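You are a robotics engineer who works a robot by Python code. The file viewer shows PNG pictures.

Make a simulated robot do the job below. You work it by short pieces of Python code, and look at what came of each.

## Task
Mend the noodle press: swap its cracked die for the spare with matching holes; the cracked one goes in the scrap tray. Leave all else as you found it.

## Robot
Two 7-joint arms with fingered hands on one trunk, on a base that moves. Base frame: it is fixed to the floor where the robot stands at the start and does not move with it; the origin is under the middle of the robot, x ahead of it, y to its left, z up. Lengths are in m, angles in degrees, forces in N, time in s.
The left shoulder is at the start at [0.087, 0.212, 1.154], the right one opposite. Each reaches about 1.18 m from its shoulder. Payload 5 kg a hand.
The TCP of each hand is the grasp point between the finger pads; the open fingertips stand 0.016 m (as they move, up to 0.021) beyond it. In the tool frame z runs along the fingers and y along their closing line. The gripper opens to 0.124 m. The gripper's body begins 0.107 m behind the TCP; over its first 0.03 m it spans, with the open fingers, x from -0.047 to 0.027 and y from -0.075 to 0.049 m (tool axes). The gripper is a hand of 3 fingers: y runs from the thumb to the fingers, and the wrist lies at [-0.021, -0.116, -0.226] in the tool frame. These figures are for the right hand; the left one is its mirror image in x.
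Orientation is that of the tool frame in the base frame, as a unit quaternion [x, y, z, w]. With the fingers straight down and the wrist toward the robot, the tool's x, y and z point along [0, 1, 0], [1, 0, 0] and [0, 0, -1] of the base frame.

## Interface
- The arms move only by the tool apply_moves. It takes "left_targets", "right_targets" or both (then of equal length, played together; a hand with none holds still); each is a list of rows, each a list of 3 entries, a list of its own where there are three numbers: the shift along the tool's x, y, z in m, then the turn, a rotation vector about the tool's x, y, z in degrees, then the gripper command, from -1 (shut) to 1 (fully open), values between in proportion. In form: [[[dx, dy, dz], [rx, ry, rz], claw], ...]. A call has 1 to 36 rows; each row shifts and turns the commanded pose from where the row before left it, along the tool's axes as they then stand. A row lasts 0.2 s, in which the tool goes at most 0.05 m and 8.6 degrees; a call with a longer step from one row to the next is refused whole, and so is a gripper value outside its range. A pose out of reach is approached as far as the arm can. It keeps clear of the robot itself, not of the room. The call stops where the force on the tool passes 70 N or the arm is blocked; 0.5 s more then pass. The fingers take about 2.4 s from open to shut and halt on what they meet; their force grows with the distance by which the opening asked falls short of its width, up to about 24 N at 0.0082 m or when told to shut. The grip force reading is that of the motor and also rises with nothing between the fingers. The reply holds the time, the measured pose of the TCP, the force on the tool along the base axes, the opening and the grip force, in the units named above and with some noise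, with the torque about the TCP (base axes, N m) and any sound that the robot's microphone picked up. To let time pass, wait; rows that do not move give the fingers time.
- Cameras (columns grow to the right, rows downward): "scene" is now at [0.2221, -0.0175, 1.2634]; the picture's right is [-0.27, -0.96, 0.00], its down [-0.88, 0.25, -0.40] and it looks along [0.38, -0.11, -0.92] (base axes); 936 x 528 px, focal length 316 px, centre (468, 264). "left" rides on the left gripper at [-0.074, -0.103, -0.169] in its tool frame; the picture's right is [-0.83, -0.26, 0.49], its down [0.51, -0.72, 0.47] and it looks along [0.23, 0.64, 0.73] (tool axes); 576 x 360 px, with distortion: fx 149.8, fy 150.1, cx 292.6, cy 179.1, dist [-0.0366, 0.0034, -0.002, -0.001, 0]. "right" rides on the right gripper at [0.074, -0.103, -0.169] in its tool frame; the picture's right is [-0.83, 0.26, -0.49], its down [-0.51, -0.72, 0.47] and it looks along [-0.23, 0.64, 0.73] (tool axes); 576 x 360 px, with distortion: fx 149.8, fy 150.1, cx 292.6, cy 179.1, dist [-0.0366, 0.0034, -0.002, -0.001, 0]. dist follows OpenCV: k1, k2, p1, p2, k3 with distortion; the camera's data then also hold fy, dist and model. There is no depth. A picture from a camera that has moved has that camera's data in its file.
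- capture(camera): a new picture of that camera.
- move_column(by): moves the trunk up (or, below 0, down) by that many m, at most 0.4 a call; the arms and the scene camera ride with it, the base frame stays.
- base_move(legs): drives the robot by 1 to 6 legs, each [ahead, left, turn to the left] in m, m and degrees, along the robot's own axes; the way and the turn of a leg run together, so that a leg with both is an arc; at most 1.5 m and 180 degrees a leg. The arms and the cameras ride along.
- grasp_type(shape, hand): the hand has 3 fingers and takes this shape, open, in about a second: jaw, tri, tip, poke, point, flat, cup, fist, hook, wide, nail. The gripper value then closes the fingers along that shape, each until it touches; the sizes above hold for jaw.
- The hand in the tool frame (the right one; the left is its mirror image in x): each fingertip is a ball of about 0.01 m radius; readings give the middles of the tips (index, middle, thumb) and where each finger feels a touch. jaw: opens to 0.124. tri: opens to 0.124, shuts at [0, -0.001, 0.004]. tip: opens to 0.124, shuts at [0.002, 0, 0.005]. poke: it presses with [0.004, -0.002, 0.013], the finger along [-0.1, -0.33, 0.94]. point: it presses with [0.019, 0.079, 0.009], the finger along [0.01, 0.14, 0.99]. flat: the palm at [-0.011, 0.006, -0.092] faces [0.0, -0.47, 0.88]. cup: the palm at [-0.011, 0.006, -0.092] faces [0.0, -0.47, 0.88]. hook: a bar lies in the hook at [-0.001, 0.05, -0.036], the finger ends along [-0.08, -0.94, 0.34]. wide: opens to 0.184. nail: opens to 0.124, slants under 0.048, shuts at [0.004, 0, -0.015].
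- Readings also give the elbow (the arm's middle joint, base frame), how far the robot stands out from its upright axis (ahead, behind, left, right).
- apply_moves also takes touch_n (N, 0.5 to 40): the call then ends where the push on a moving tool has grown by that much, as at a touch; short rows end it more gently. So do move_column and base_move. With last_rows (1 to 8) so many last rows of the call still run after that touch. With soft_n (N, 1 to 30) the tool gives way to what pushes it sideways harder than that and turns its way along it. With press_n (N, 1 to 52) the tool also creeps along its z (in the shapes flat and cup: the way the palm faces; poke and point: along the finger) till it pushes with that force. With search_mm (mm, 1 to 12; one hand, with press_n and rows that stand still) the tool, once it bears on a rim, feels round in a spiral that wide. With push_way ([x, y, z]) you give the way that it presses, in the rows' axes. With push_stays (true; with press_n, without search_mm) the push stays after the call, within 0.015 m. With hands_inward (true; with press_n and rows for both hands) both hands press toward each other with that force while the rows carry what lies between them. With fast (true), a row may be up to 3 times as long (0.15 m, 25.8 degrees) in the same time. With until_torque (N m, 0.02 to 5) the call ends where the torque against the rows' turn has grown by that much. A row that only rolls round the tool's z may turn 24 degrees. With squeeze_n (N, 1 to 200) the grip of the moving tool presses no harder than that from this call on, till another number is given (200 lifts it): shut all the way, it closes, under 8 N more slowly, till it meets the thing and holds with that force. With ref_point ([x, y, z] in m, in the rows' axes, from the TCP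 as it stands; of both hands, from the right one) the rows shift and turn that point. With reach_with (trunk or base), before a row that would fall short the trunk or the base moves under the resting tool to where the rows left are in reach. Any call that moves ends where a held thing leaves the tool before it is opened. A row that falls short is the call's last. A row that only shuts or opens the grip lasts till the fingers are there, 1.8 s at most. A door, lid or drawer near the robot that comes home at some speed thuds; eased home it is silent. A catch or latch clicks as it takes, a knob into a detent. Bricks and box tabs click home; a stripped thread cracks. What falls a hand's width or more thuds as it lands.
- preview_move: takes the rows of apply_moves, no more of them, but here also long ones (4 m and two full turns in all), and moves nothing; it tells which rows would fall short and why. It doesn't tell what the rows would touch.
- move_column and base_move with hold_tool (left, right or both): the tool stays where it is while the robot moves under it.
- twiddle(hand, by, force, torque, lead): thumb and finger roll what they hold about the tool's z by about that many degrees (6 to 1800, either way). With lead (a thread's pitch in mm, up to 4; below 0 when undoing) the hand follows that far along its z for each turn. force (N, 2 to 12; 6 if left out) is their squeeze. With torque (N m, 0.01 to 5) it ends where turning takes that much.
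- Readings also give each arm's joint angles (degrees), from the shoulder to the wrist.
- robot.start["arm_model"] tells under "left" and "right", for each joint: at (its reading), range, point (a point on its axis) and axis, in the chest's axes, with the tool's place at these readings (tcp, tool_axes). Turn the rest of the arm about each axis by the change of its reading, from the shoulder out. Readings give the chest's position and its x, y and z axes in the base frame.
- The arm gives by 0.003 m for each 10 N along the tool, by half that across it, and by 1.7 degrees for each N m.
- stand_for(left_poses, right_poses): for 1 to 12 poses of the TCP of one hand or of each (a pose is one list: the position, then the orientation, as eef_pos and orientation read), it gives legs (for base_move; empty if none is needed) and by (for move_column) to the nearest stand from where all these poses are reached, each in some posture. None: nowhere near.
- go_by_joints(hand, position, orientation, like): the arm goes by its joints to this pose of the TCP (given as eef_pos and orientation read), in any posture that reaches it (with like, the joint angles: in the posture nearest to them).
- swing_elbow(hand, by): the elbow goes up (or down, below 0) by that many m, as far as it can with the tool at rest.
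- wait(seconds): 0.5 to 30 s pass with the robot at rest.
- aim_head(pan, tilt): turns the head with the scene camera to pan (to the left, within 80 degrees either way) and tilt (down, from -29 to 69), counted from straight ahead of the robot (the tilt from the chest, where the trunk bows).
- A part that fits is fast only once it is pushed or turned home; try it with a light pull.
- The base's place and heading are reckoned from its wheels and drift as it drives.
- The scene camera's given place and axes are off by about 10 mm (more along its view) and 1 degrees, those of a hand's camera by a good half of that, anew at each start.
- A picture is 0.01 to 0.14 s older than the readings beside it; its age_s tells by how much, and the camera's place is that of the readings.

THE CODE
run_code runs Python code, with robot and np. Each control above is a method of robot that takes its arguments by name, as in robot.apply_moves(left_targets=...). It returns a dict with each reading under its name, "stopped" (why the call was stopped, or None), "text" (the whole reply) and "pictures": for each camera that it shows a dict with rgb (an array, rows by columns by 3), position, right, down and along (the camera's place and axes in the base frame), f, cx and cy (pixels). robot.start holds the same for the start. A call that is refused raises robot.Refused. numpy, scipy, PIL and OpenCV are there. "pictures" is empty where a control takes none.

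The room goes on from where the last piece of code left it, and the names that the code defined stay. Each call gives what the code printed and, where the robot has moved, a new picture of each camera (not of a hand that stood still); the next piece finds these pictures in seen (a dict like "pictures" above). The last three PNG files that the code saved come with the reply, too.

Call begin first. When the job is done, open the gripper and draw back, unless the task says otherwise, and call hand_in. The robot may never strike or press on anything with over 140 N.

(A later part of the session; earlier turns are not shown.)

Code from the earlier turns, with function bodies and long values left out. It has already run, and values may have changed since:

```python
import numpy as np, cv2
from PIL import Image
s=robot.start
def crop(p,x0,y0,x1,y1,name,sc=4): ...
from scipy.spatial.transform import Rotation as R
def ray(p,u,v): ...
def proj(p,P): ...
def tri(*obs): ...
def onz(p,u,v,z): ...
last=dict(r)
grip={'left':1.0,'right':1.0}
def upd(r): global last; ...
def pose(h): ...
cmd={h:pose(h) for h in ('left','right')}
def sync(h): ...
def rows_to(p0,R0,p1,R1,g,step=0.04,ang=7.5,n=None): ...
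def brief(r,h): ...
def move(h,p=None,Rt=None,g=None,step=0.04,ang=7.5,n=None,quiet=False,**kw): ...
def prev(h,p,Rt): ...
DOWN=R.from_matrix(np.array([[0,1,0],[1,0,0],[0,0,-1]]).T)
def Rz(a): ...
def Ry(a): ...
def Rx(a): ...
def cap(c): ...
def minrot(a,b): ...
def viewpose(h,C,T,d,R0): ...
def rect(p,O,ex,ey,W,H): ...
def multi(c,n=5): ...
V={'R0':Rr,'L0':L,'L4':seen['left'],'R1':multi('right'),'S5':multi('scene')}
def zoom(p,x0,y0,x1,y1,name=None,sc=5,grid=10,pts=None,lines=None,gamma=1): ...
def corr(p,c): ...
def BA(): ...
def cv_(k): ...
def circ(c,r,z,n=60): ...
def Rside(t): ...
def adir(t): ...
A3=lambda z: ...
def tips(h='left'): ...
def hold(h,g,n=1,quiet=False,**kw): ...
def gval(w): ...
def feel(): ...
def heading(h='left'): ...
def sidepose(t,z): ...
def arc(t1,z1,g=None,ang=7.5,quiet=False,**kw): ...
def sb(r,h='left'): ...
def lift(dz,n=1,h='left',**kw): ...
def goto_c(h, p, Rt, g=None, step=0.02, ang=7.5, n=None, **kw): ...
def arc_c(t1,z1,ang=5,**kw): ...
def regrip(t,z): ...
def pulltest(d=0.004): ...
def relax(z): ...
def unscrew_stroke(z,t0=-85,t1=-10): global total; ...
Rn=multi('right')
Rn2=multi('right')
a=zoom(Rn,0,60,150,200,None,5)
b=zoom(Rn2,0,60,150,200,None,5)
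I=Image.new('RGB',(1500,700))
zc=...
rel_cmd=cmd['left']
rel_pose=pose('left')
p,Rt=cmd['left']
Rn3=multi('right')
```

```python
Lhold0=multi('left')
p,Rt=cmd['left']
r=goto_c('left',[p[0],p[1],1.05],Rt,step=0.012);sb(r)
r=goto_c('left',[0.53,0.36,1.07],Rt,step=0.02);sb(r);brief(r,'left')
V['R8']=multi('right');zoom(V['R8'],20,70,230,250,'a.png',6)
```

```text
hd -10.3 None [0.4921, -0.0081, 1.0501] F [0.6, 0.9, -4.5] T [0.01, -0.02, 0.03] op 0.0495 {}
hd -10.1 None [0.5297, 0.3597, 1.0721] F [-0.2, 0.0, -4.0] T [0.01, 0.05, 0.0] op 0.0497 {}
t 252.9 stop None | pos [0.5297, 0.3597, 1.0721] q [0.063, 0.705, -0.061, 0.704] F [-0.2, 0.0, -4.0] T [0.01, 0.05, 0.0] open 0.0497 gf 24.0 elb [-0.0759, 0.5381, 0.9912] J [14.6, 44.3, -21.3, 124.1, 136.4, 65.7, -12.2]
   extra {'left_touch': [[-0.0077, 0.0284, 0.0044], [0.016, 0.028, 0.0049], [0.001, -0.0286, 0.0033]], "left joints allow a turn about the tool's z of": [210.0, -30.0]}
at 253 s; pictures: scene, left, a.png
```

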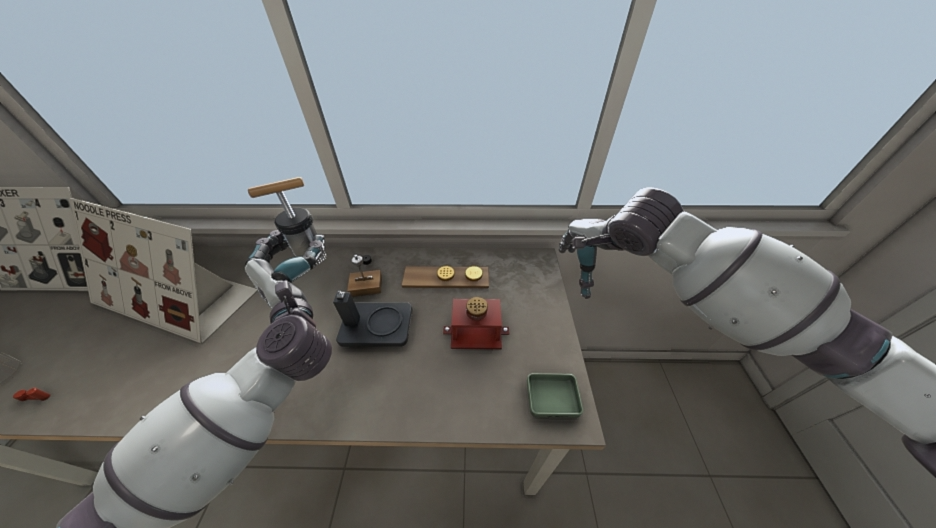

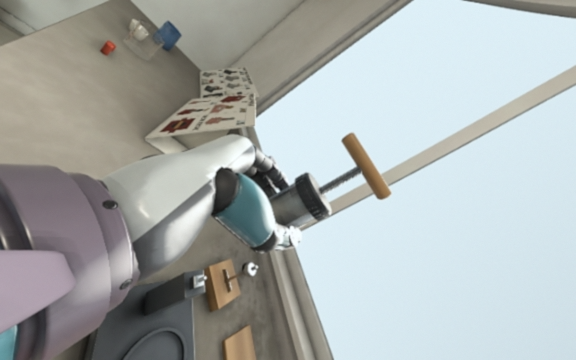

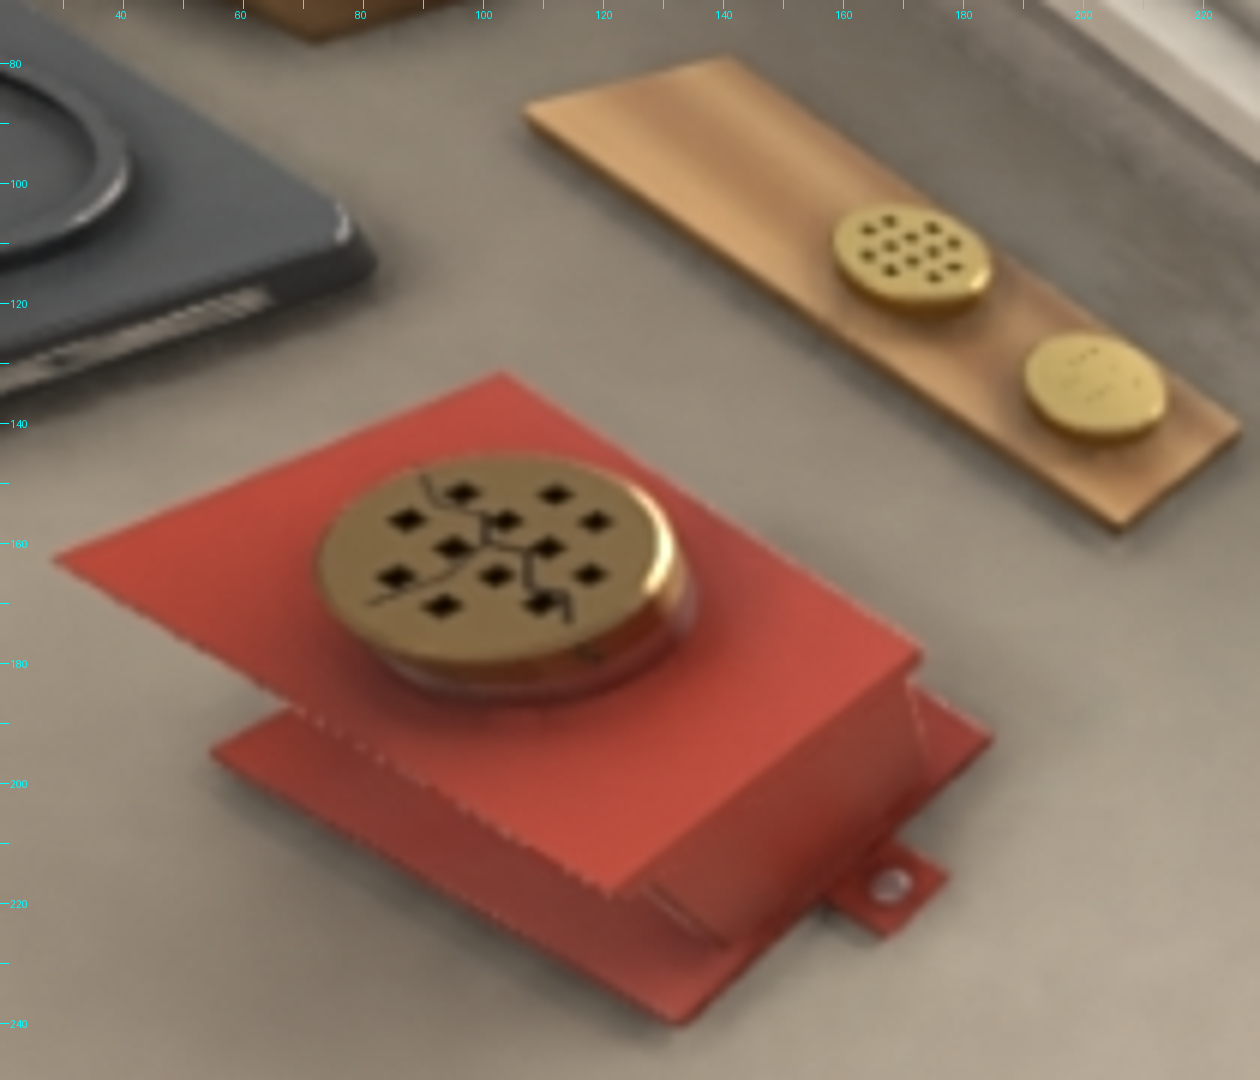

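```python
sync('right')
VA=(np.array(last['right_eef_pos']),R.from_quat(last['right_orientation']))
r=move('right',[0.52,-0.16,0.93],DOWN)
V['R9']=multi('right')
VB=(np.array([0.52,-0.15,0.89]),Rz(10)*Ry(-42)*DOWN)
_=prev('right',*VB)
r=move('right',VB[0]+[0,0,0.04],VB[1])
r=move('right',*VB,step=0.02,touch_n=5)
V['R10']=multi('right')
uv=proj(cv_('R10'),[0.491,-0.004,0.87])[0].astype(int);print(uv)
zoom(V['R10'],uv[0]-60,uv[1]-50,uv[0]+60,uv[1]+50,'a.png',9)
uv=proj(cv_('R9'),[0.491,-0.004,0.87])[0].astype(int);print(uv)
zoom(V['R9'],uv[0]-60,uv[1]-50,uv[0]+60,uv[1]+50,'b.png',9)
```

```text
t 254.0 stop None | pos [0.5209, -0.1602, 0.931] q [0.709, 0.706, -0.001, 0.0] F [0.8, 0.3, 0.3] T [-0.01, 0.01, 0.0] open 0.1235 gf 0.1 elb [0.1374, -0.516, 1.0649] J [51.6, 43.0, -48.7, 116.7, 26.9, -82.8, 53.5]
   extra {'left_touch': [[-0.0085, 0.0277, 0.0056], [0.0157, 0.0284, 0.0046], [-0.0001, -0.0283, 0.003]], "right joints allow a turn about the tool's z of": [50.0, -230.0]}
every row is in reach
right fingertips at the last pose, as now bent (base frame): [[0.571, -0.13, 0.933], [0.577, -0.155, 0.933], [0.466, -0.158, 0.839]]
t 255.7 stop None | pos [0.5176, -0.1483, 0.9296] q [0.598, 0.717, 0.275, 0.229] F [0.3, 1.0, 0.7] T [0.01, 0.04, -0.01] open 0.1237 gf 0.1 elb [0.002, -0.5487, 1.02] J [28.4, 47.6, -44.8, 121.7, -27.7, -44.3, 73.5]
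   extra {'left_touch': [[-0.0087, 0.0289, 0.0043], [0.0158, 0.0279, 0.0054], [0.0, -0.0284, 0.0031]], "right joints allow a turn about the tool's z of": [160.0, -100.0]}
t 257.7 stop None | pos [0.5204, -0.1502, 0.8884] q [0.602, 0.714, 0.274, 0.229] F [1.0, 0.2, 0.4] T [0.01, -0.03, 0.0] open 0.1237 gf 0.0 elb [-0.0127, -0.5339, 1.0007] J [25.8, 45.3, -44.1, 117.6, -32.9, -41.5, 76.2]
   extra {'left_touch': [[-0.007, 0.0274, 0.005], [0.0163, 0.0279, 0.0045], [0.0, -0.0299, 0.0029]], "right joints allow a turn about the tool's z of": [170.0, -110.0]}
[180 160]
[170 186]
at 258 s; pictures: scene, right, a.png, b.png
```

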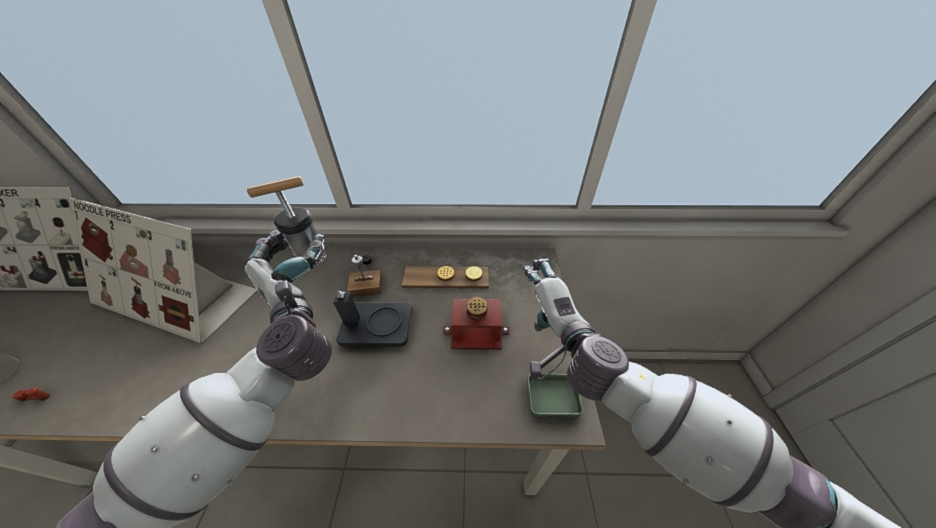

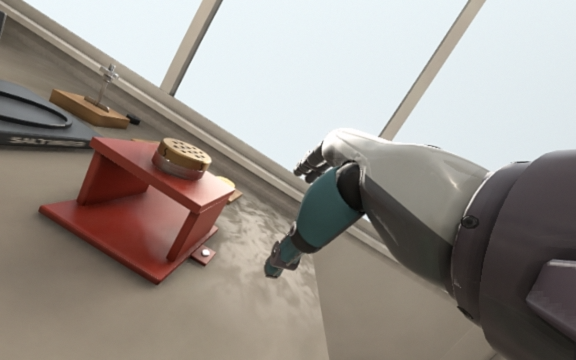

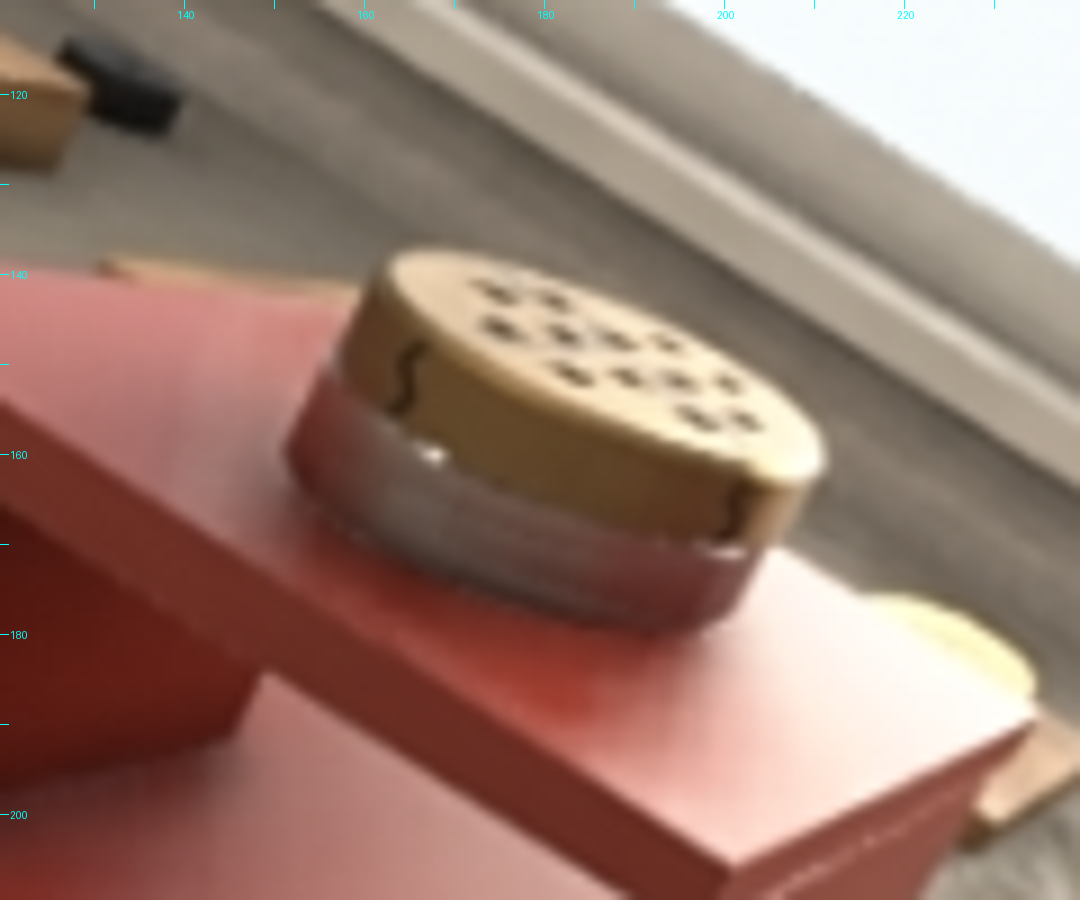

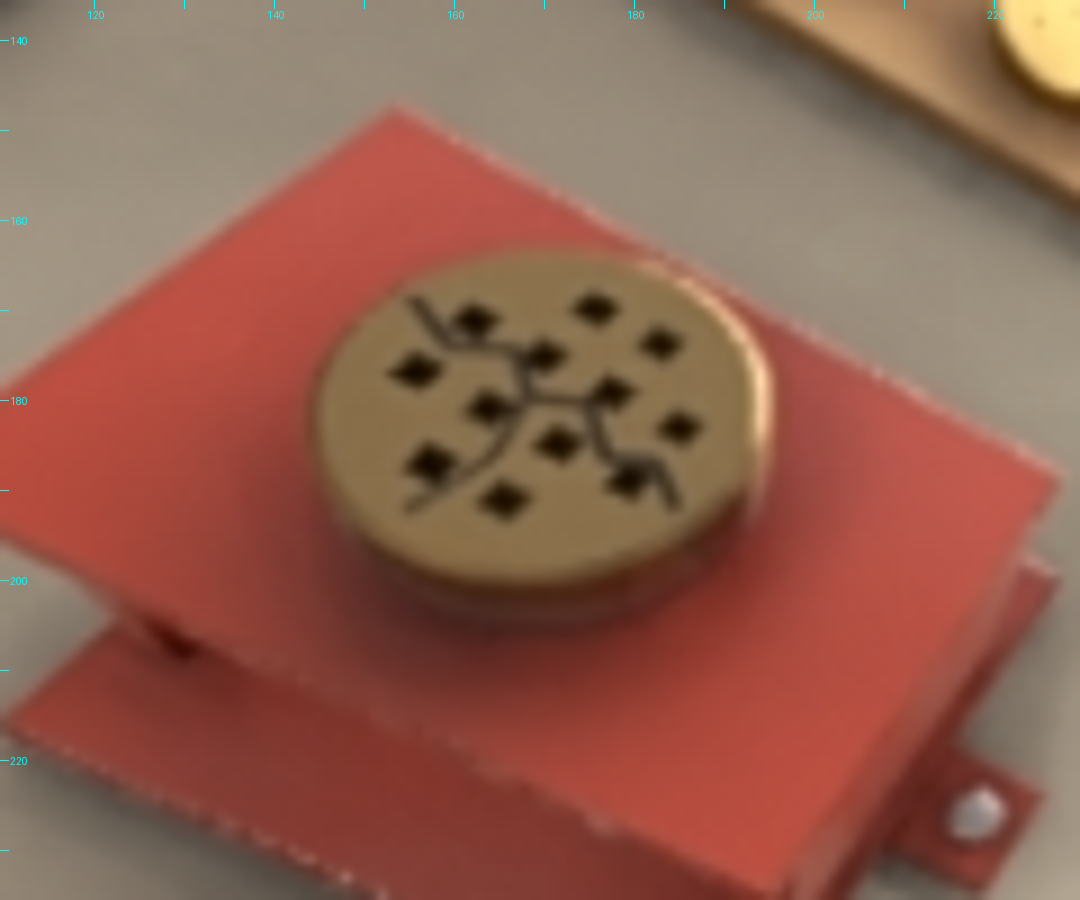

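```python
zp=lambda x0,y0,sc,X,Y:(x0+X/sc-.5,y0+Y/sc-.5)
dC=tri((cv_('R8'),*zp(20,70,6,501,548)),(cv_('R9'),*zp(110,136,9,551,400)),(cv_('R10'),*zp(120,110,9,622,359)));print(dC);dC=dC[0]
print('tNR',tri((cv_('R8'),*zp(20,70,6,608,893)),(cv_('R9'),*zp(110,136,9,772,893)),(cv_('R10'),*zp(120,110,9,730,866))))
print('tFR',tri((cv_('R8'),*zp(20,70,6,924,652)),(cv_('R9'),*zp(110,136,9,1062,477)),(cv_('R10'),*zp(120,110,9,1038,718))))
print('dieB',tri((cv_('R8'),*zp(20,70,6,912,249)),(cv_('R7'),*zp(20,60,5,840,280)),(cv_('L7'),*zp(290,80,5,240,444))))
M=np.vstack([circ(dC,.026,dC[2]),circ(dC,.026,dC[2]-.011),circ(dC,.0265,dC[2]-.022)])
zoom(V['R10'],120,110,240,210,'a.png',9,pts=proj(cv_('R10'),M))
S7=cv_('S7');R3=cv_('R3')
for a,b in [((529,375),(206,251)),((577,374),(230,320)),((531,414),(130,268))]:
    print(tri((S7,*a),(R3,*b)))
for a in [(528,374),(577,374),(530,415),(583,416)]: print(onz(S7,*a,0.81))
```

```text
(array([ 0.4918, -0.0048,  0.8865]), [0.0006, 0.0004, 0.0005])
tNR (array([ 0.4514, -0.0632,  0.8604]), [0.0006, 0.0008, 0.0003])
tFR (array([ 0.5307, -0.0645,  0.8597]), [0.0007, 0.0007, 0.0002])
dieB (array([0.6816, 0.0862, 0.8037]), [0.0005, 0.001, 0.0006])
(array([ 0.3615, -0.1236,  0.7978]), [0.0002, 0.0002])
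(array([ 0.3527, -0.2266,  0.8188]), [0.001, 0.001])
(array([ 0.275 , -0.1162,  0.7991]), [0.0005, 0.0005])
[ 0.3583 -0.1194  0.81  ]
[ 0.358  -0.2296  0.81  ]
[ 0.2696 -0.1117  0.81  ]
[ 0.2675 -0.22    0.81  ]
at 258 s; pictures: a.png
```

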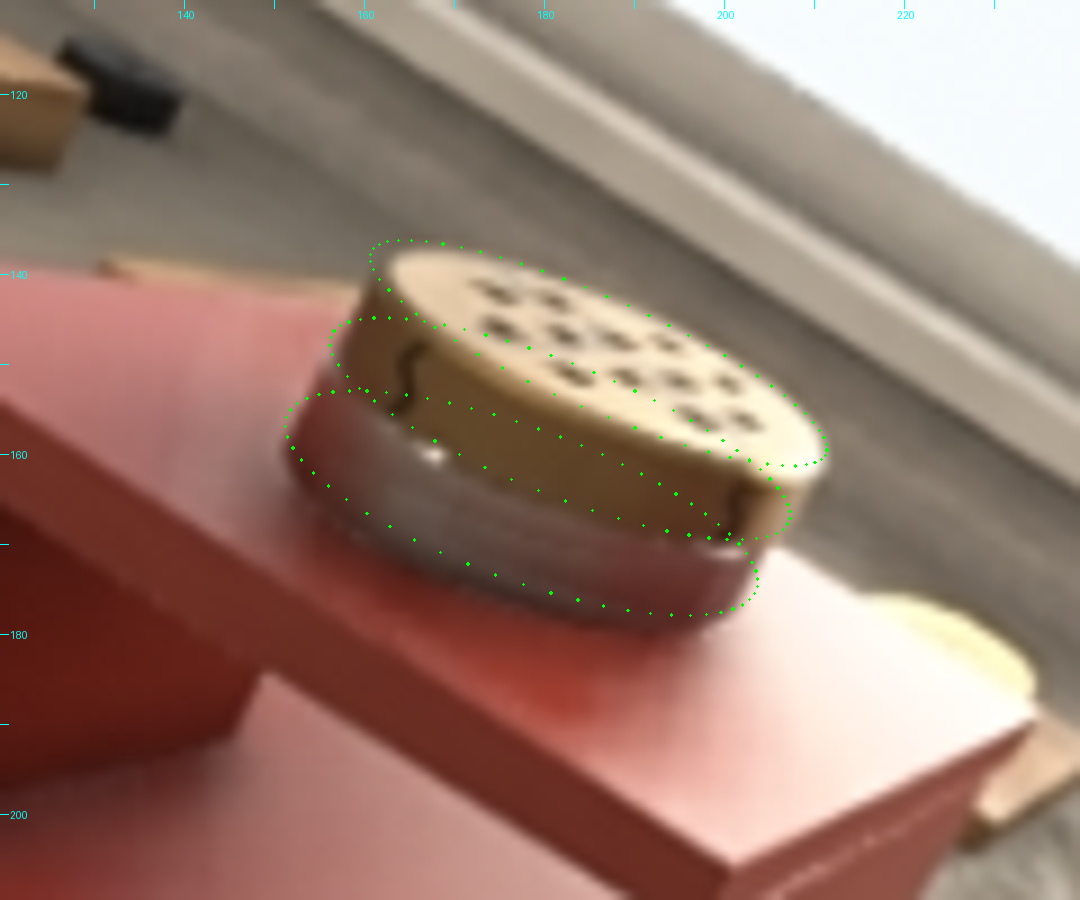

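```python
r=move('right',[0.52,-0.15,0.97],VB[1],quiet=True)
r=move('right',[0.4918,-0.0055,0.96],DOWN,g=gval(0.012));
r=hold('right',gval(0.012),1,quiet=True)
r=move('right',[0.4918,-0.0055,0.915],DOWN,step=0.015);tips('right')
r=move('right',[0.4918,-0.0055,0.893],DOWN,step=0.001,touch_n=2);tips('right');print(r.get('right_touch'))
```

```text
t 260.5 stop None | pos [0.4926, -0.0068, 0.9616] q [0.708, 0.707, -0.001, -0.001] F [-0.6, 0.6, -0.1] T [0.02, 0.01, 0.0] open 0.0328 gf 0.0 elb [0.188, -0.3858, 1.0116] J [53.3, 24.9, -51.1, 117.3, 16.9, -98.2, 56.0]
   extra {'left_touch': [[-0.0078, 0.0274, 0.0055], [0.0165, 0.0281, 0.0045], [-0.0001, -0.0297, 0.0035]], "right joints allow a turn about the tool's z of": [30.0, -240.0]}
t 262.5 stop None | pos [0.4915, -0.0035, 0.913] q [0.708, 0.706, 0.0, 0.001] F [-0.3, -0.5, -0.3] T [0.01, 0.0, 0.0] open 0.0116 gf 0.0 elb [0.1703, -0.393, 0.9978] J [50.6, 25.5, -53.4, 115.2, 13.8, -93.4, 57.1]
   extra {'left_touch': [[-0.0079, 0.0277, 0.0047], [0.0163, 0.0285, 0.005], [0.0, -0.0296, 0.0028]], "right joints allow a turn about the tool's z of": [30.0, -240.0]}
tips tool [[0.0072, 0.0154, 0.0056], [-0.0146, 0.016, 0.0041], [0.0003, -0.0176, 0.0043]] base [[0.5069, 0.0036, 0.9074], [0.5075, -0.0182, 0.9089], [0.4739, -0.0032, 0.9087]]
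t 264.9 stop stopped in row 9 (right hand): the force on the tool changed by as much as was asked; the commanded pose now lies on the row's line, as far along as the tool got | pos [0.4905, -0.0056, 0.9089] q [0.708, 0.707, 0.002, 0.003] F [0.5, 0.2, 1.8] T [0.02, -0.02, 0.02] open 0.0127 gf 0.1 elb [0.1695, -0.3928, 0.9946] J [50.1, 25.7, -53.5, 114.9, 13.3, -92.6, 57.1]
   extra {'left_touch': [[-0.0086, 0.0278, 0.0057], [0.0164, 0.0275, 0.0051], [-0.0002, -0.0289, 0.0037]], 'right_touch': [[0.0131, 0.0161, 0.0164], None, None], "right joints allow a turn about the tool's z of": [30.0, -240.0], 'stopped in row 9 (right hand)': "the force on the tool changed by as much as was asked; the commanded pose now lies on the row's line, as far along as the tool got"}
tips tool [[0.0086, 0.0149, 0.0047], [-0.0146, 0.016, 0.0041], [-0.0003, -0.0173, 0.0026]] base [[0.5054, 0.003, 0.9043], [0.5065, -0.0202, 0.9049], [0.4732, -0.0059, 0.9062]]
[[0.0131, 0.0161, 0.0164], None, None]
at 265 s; pictures: scene, right
```

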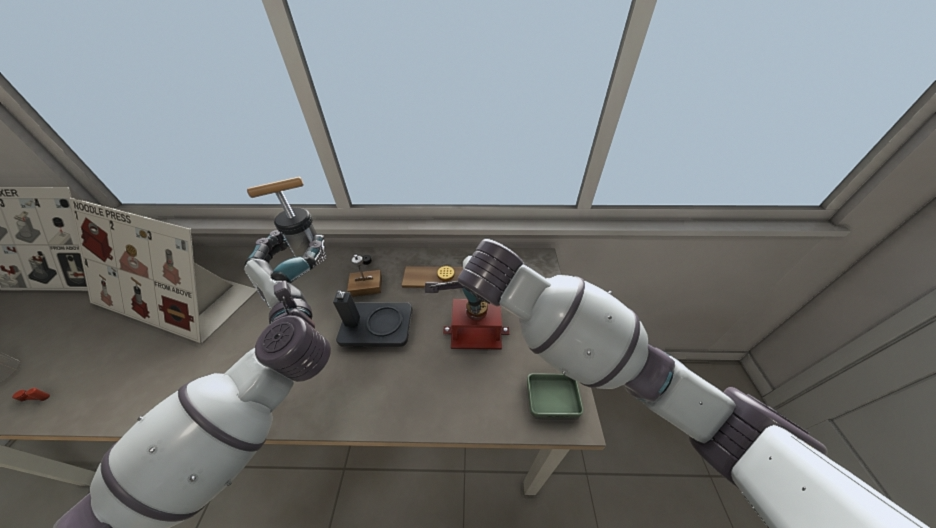

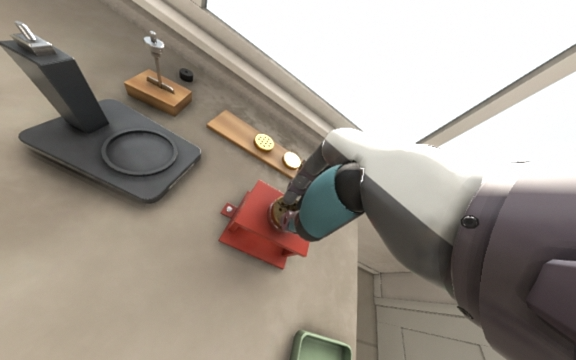

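```python
def settle(h,p,Rt,k=2,tol=0.0006):
    for i in range(k):
        e=np.array(p)-pose(h)[0]
        if np.linalg.norm(e)<tol and (pose(h)[1].inv()*Rt).magnitude()<0.005: break
        move(h,p,Rt,quiet=True);hold(h,grip[h],1,quiet=True)
def rb(r):
    h='right'
    ex={k:v for k,v in r.items() if k not in s and 'allow a turn' not in k and 'left' not in k}
    print(r['stopped'],r[h+'_eef_pos'],'rot',np.degrees((pose(h)[1]*DOWN.inv()).as_rotvec()).round(1),'F',r[h+'_ft_force'],'T',r[h+'_wrist_torque'],'op',r[h+'_opening'],'gf',r[h+'_gripper_force'],ex)
r=move('right',[0.4918,-0.003,0.92],DOWN,quiet=True)
r=hold('right',gval(0.075),2,quiet=True);rb(r)
settle('right',[0.4918,-0.003,0.92],DOWN)
r=move('right',[0.4918,-0.003,0.8935],DOWN,step=0.004,touch_n=3,quiet=True);rb(r);tips('right')
V['R11']=multi('right');zoom(V['R11'],220,140,350,260,'a.png',8)
```

```text
None [0.4928, -0.0022, 0.9196] rot [-0.1  0.2  0.3] F [0.3, 0.2, 0.4] T [-0.01, -0.01, -0.01] op 0.0713 gf 0.1 {'right_mean force': [0.11, -0.26, -0.2]}
None [0.4914, -0.0034, 0.8926] rot [ 0.  -0.2  0. ] F [-0.5, -0.7, 0.6] T [0.0, 0.0, 0.04] op 0.0713 gf 0.1 {}
tips tool [[0.0082, 0.047, 0.0051], [-0.0163, 0.0464, 0.0043], [-0.0001, -0.0477, 0.0031]] base [[0.5384, 0.0048, 0.8876], [0.5378, -0.0197, 0.8884], [0.4437, -0.0035, 0.8894]]
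at 271 s; pictures: scene, right, a.png
```

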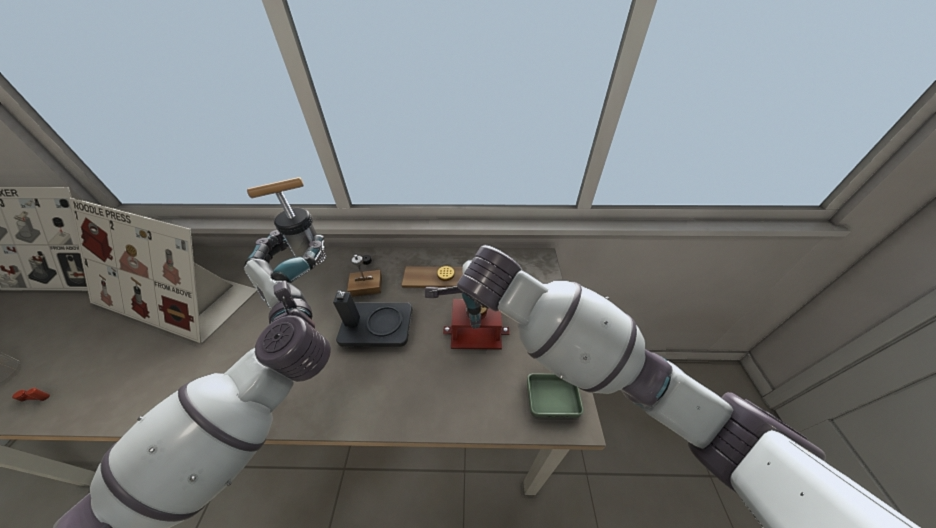

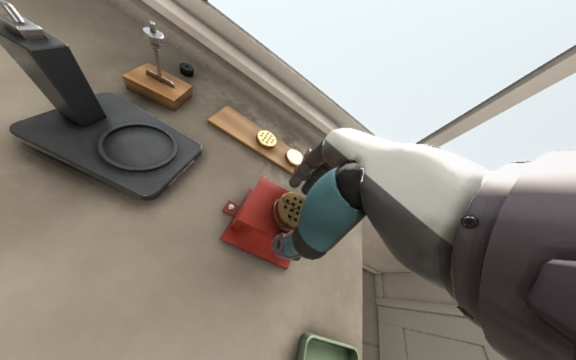

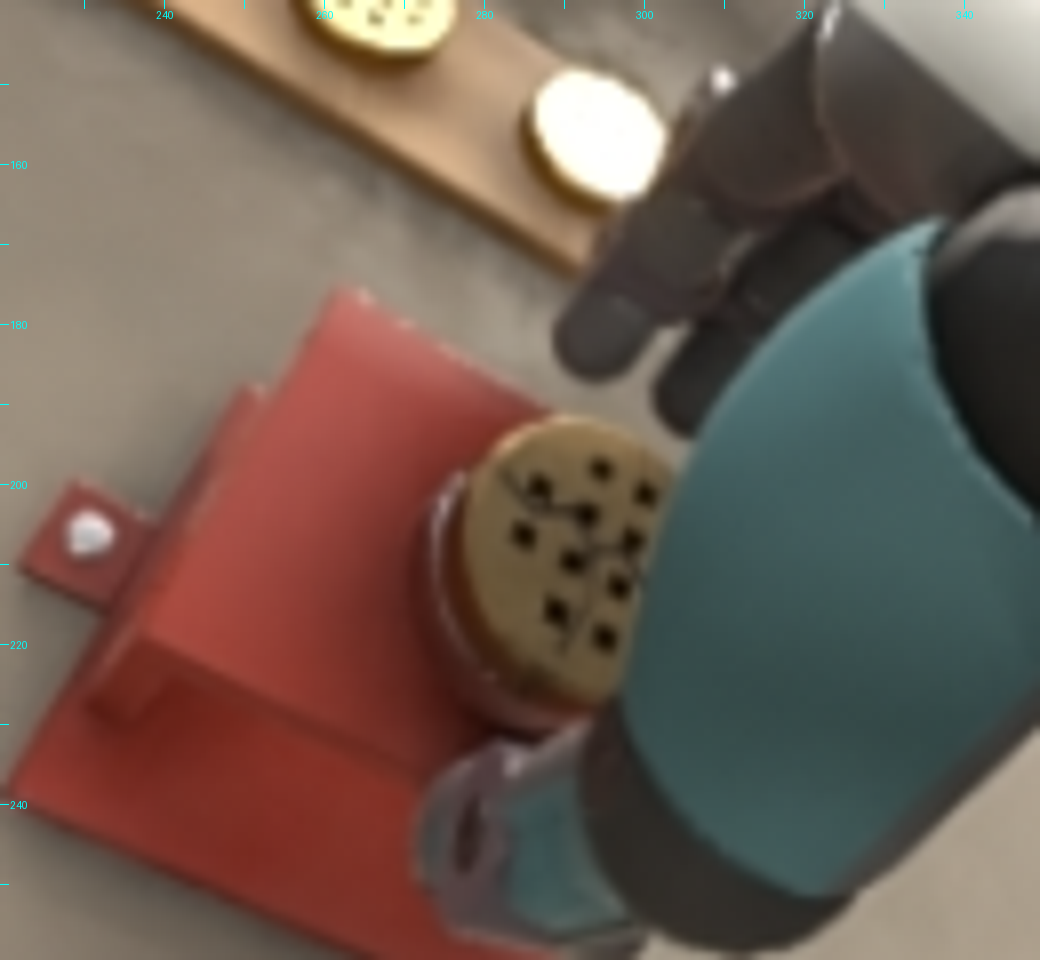

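```python
r=hold('right',-1,1,squeeze_n=8,quiet=True)
def avgstate(n=5):
    T=[];C=[];P=[]
    for i in range(n):
        r=hold('right',grip['right'],1,quiet=True)
        T.append(r['right_fingertips']);P.append(r['right_eef_pos'])
        c=r.get('right_touch')
        if c and all(x is not None for x in c): C.append(c)
    rb(r)
    T=np.mean(T,0);C=np.mean(C,0) if C else None
    print('tips',T.round(4).tolist(),'touch',None if C is None else C.round(4).tolist(),'P',np.mean(P,0).round(4))
    return T,C,np.mean(P,0)
def cfit(Q):
    A=np.c_[2*Q[:,:2],np.ones(3)];x=np.linalg.solve(A,(Q[:,:2]**2).sum(1));return x[:2].round(4),np.sqrt(x[2]+x[:2]@x[:2]).round(4)
r=hold('right',-1,3,quiet=True)
T0,C0,P0g=avgstate();print(cfit(T0),cfit(C0) if C0 is not None else None)
V['R12']=multi('right');zoom(V['R12'],220,140,350,260,'a.png',8)
```

```text
None [0.4925, -0.0038, 0.893] rot [-0.1 -0.1 -0.1] F [1.2, 0.5, 1.0] T [-0.04, 0.03, -0.02] op 0.047 gf 8.4 {'right_mean force': [0.7, 0.92, 0.21], 'right_touch': [[0.0065, 0.0272, 0.0048], [-0.0141, 0.0274, 0.0047], [-0.0017, -0.0231, 0.0047]]}
tips [[0.0094, 0.0332, 0.005], [-0.0147, 0.0349, 0.0045], [0.0001, -0.0307, 0.0035]] touch [[0.0061, 0.0271, 0.005], [-0.0137, 0.027, 0.0041], [-0.0012, -0.023, 0.0042]] P [ 0.4925 -0.0038  0.893 ]
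(array([-0.0049,  0.0026]), np.float64(0.0337)) (array([-0.0037,  0.0029]), np.float64(0.0261))
at 276 s; pictures: scene, right, a.png
```

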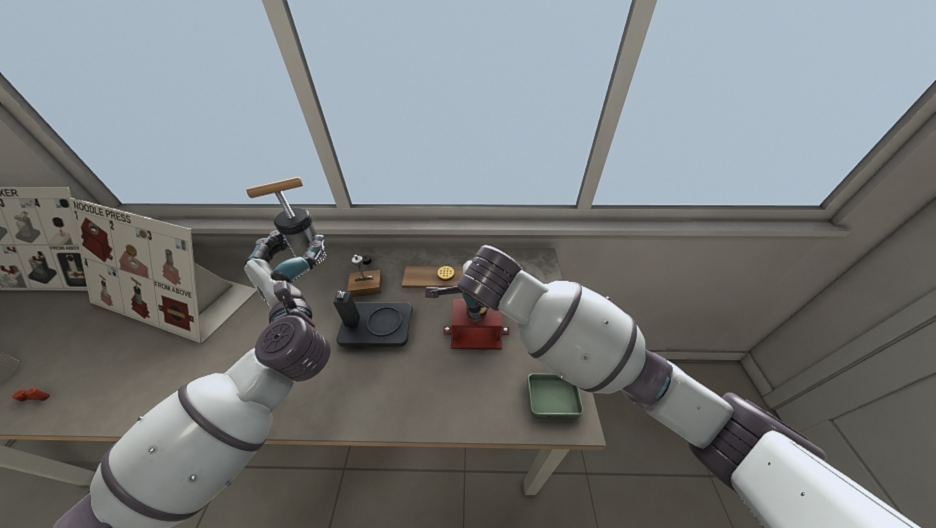

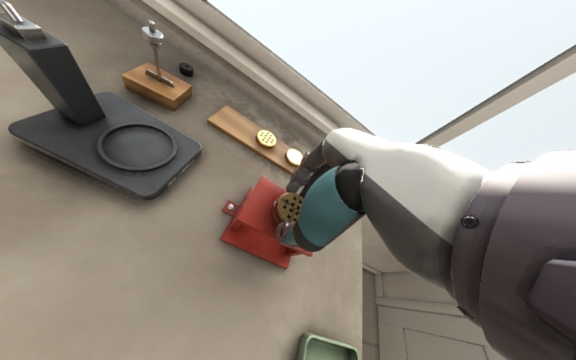

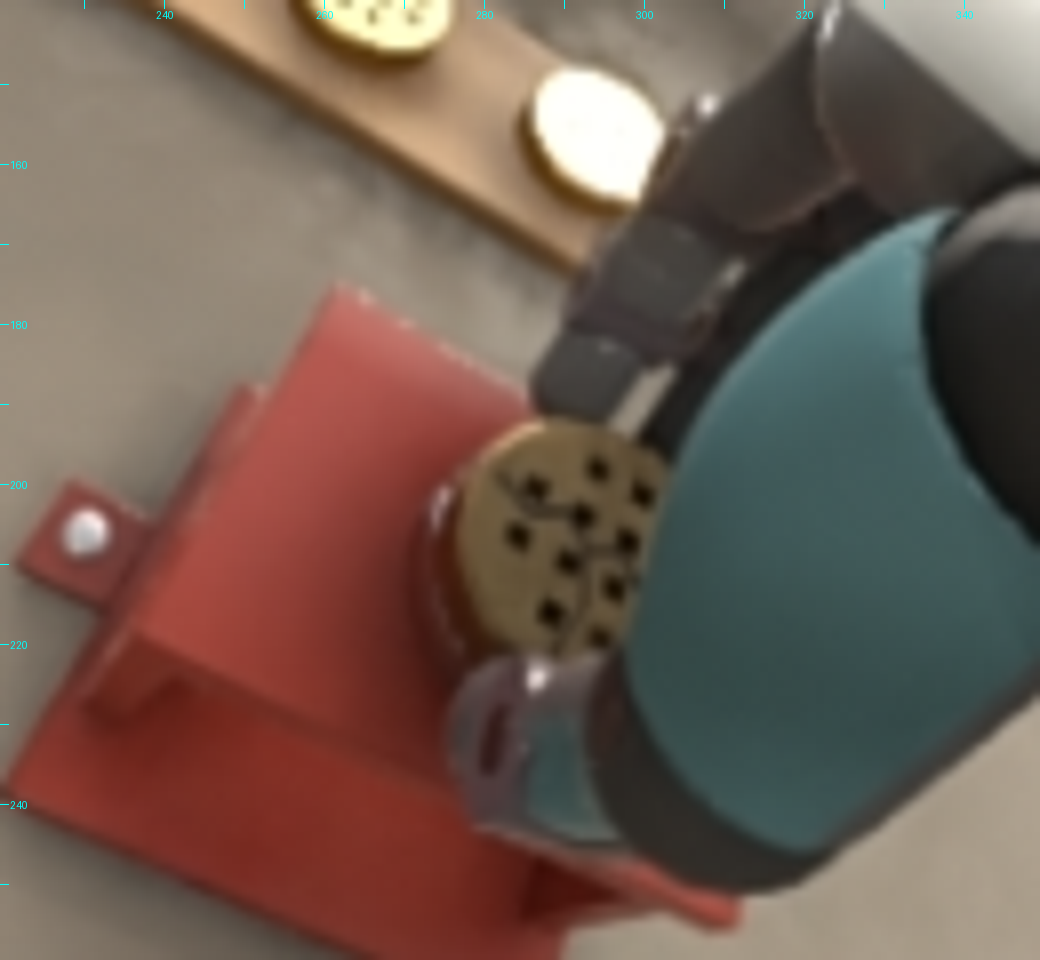

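```python
seat=np.array([0.4954,-0.0075])
p=pose('right')[0]
r=move('right',p+[0,0,0.012],DOWN,step=0.002,touch_n=6,quiet=True);rb(r)
if not r['stopped']:
    r=move('right',p+[0,0,0.05],DOWN,step=0.008,quiet=True);rb(r)
T1,C1,_=avgstate(3)
V['R13']=multi('right');zoom(V['R13'],220,140,350,270,'a.png',8)
```

```text
None [0.492, -0.004, 0.9063] rot [ 0.  -0.2  0. ] F [-0.1, 0.4, -2.9] T [0.02, 0.02, 0.01] op 0.0464 gf 8.3 {'right_touch': [[0.0059, 0.0258, 0.0053], [-0.015, 0.0259, 0.004], [-0.0023, -0.0234, 0.0053]]}
stopped in row 5 (right hand): the held thing left the tool; the commanded pose is now the measured one [0.4932, -0.004, 0.9425] rot [-0.1  0.4 -0.2] F [-0.3, -0.3, -0.3] T [0.02, 0.01, 0.02] op 0.0306 gf 0.1 {'stopped in row 5 (right hand)': 'the held thing left the tool; the commanded pose is now the measured one'}
None [0.4931, -0.0042, 0.9424] rot [-0.1  0.4 -0.2] F [-0.4, -0.7, 0.4] T [0.0, -0.02, -0.01] op 0.0 gf 7.5 {'right_mean force': [0.06, -0.37, 0.28]}
tips [[0.0084, 0.0107, 0.005], [-0.0148, 0.0089, 0.0049], [-0.0001, -0.0103, 0.004]] touch None P [ 0.493  -0.0042  0.9423]
at 281 s; pictures: scene, right, a.png
```

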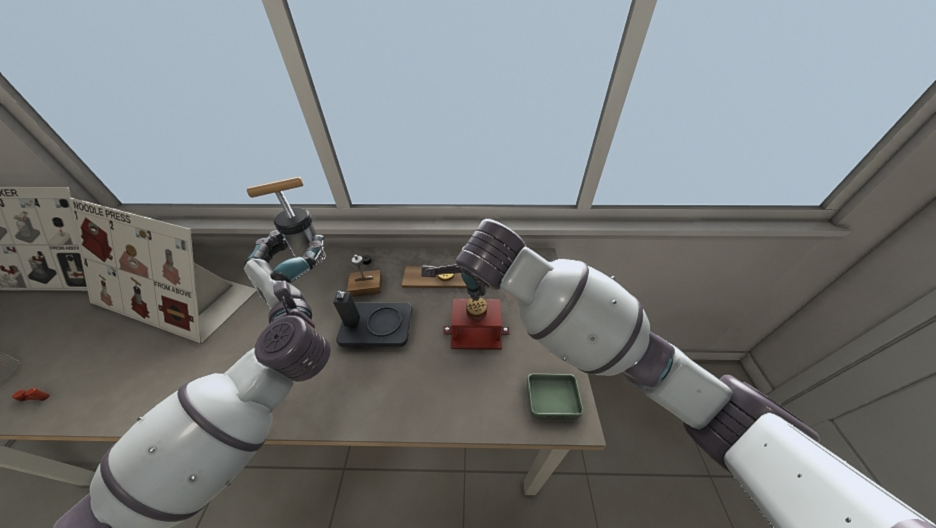

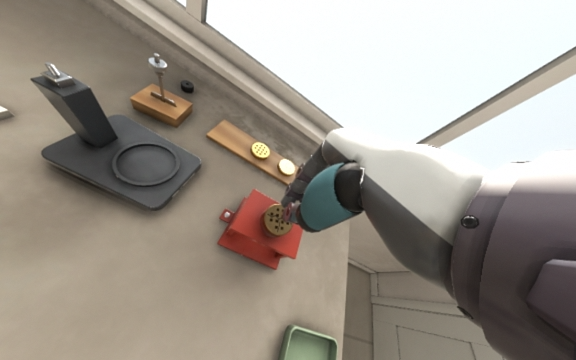

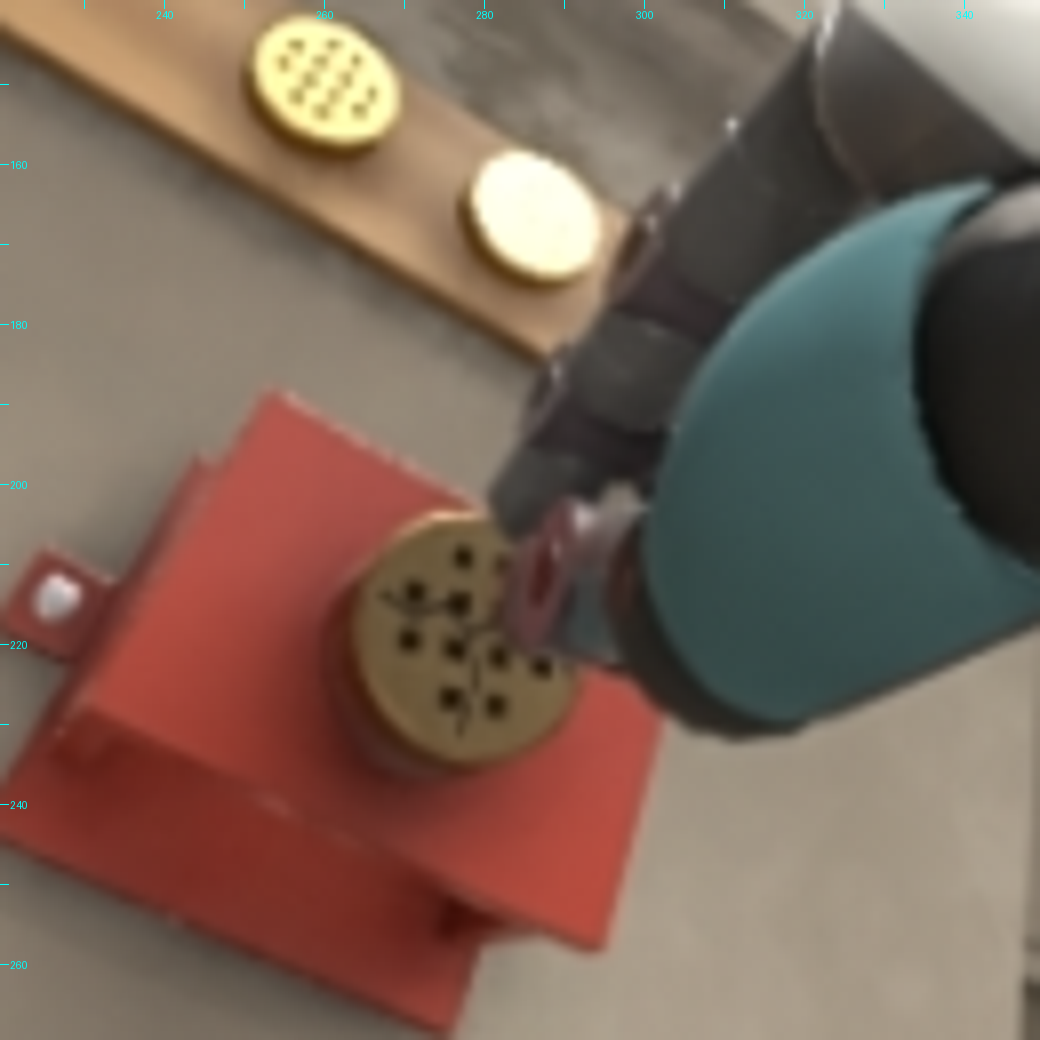

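```python
r=move('right',[0.52,-0.16,0.95],DOWN,g=1,quiet=True)
r=move('right',[0.52,-0.16,0.93],DOWN,quiet=True)
V['R14']=multi('right')
r=move('right',VB[0]+[0,0,0.04],VB[1],quiet=True)
r=move('right',*VB,step=0.02,touch_n=5,quiet=True)
V['R15']=multi('right')
zoom(V['R15'],120,110,240,210,'a.png',9,pts=proj(cv_('R15'),M))
zoom(V['R14'],110,136,230,236,'b.png',9,pts=proj(cv_('R14'),M))
```

```text
at 287 s; pictures: scene, right, a.png, b.png
```

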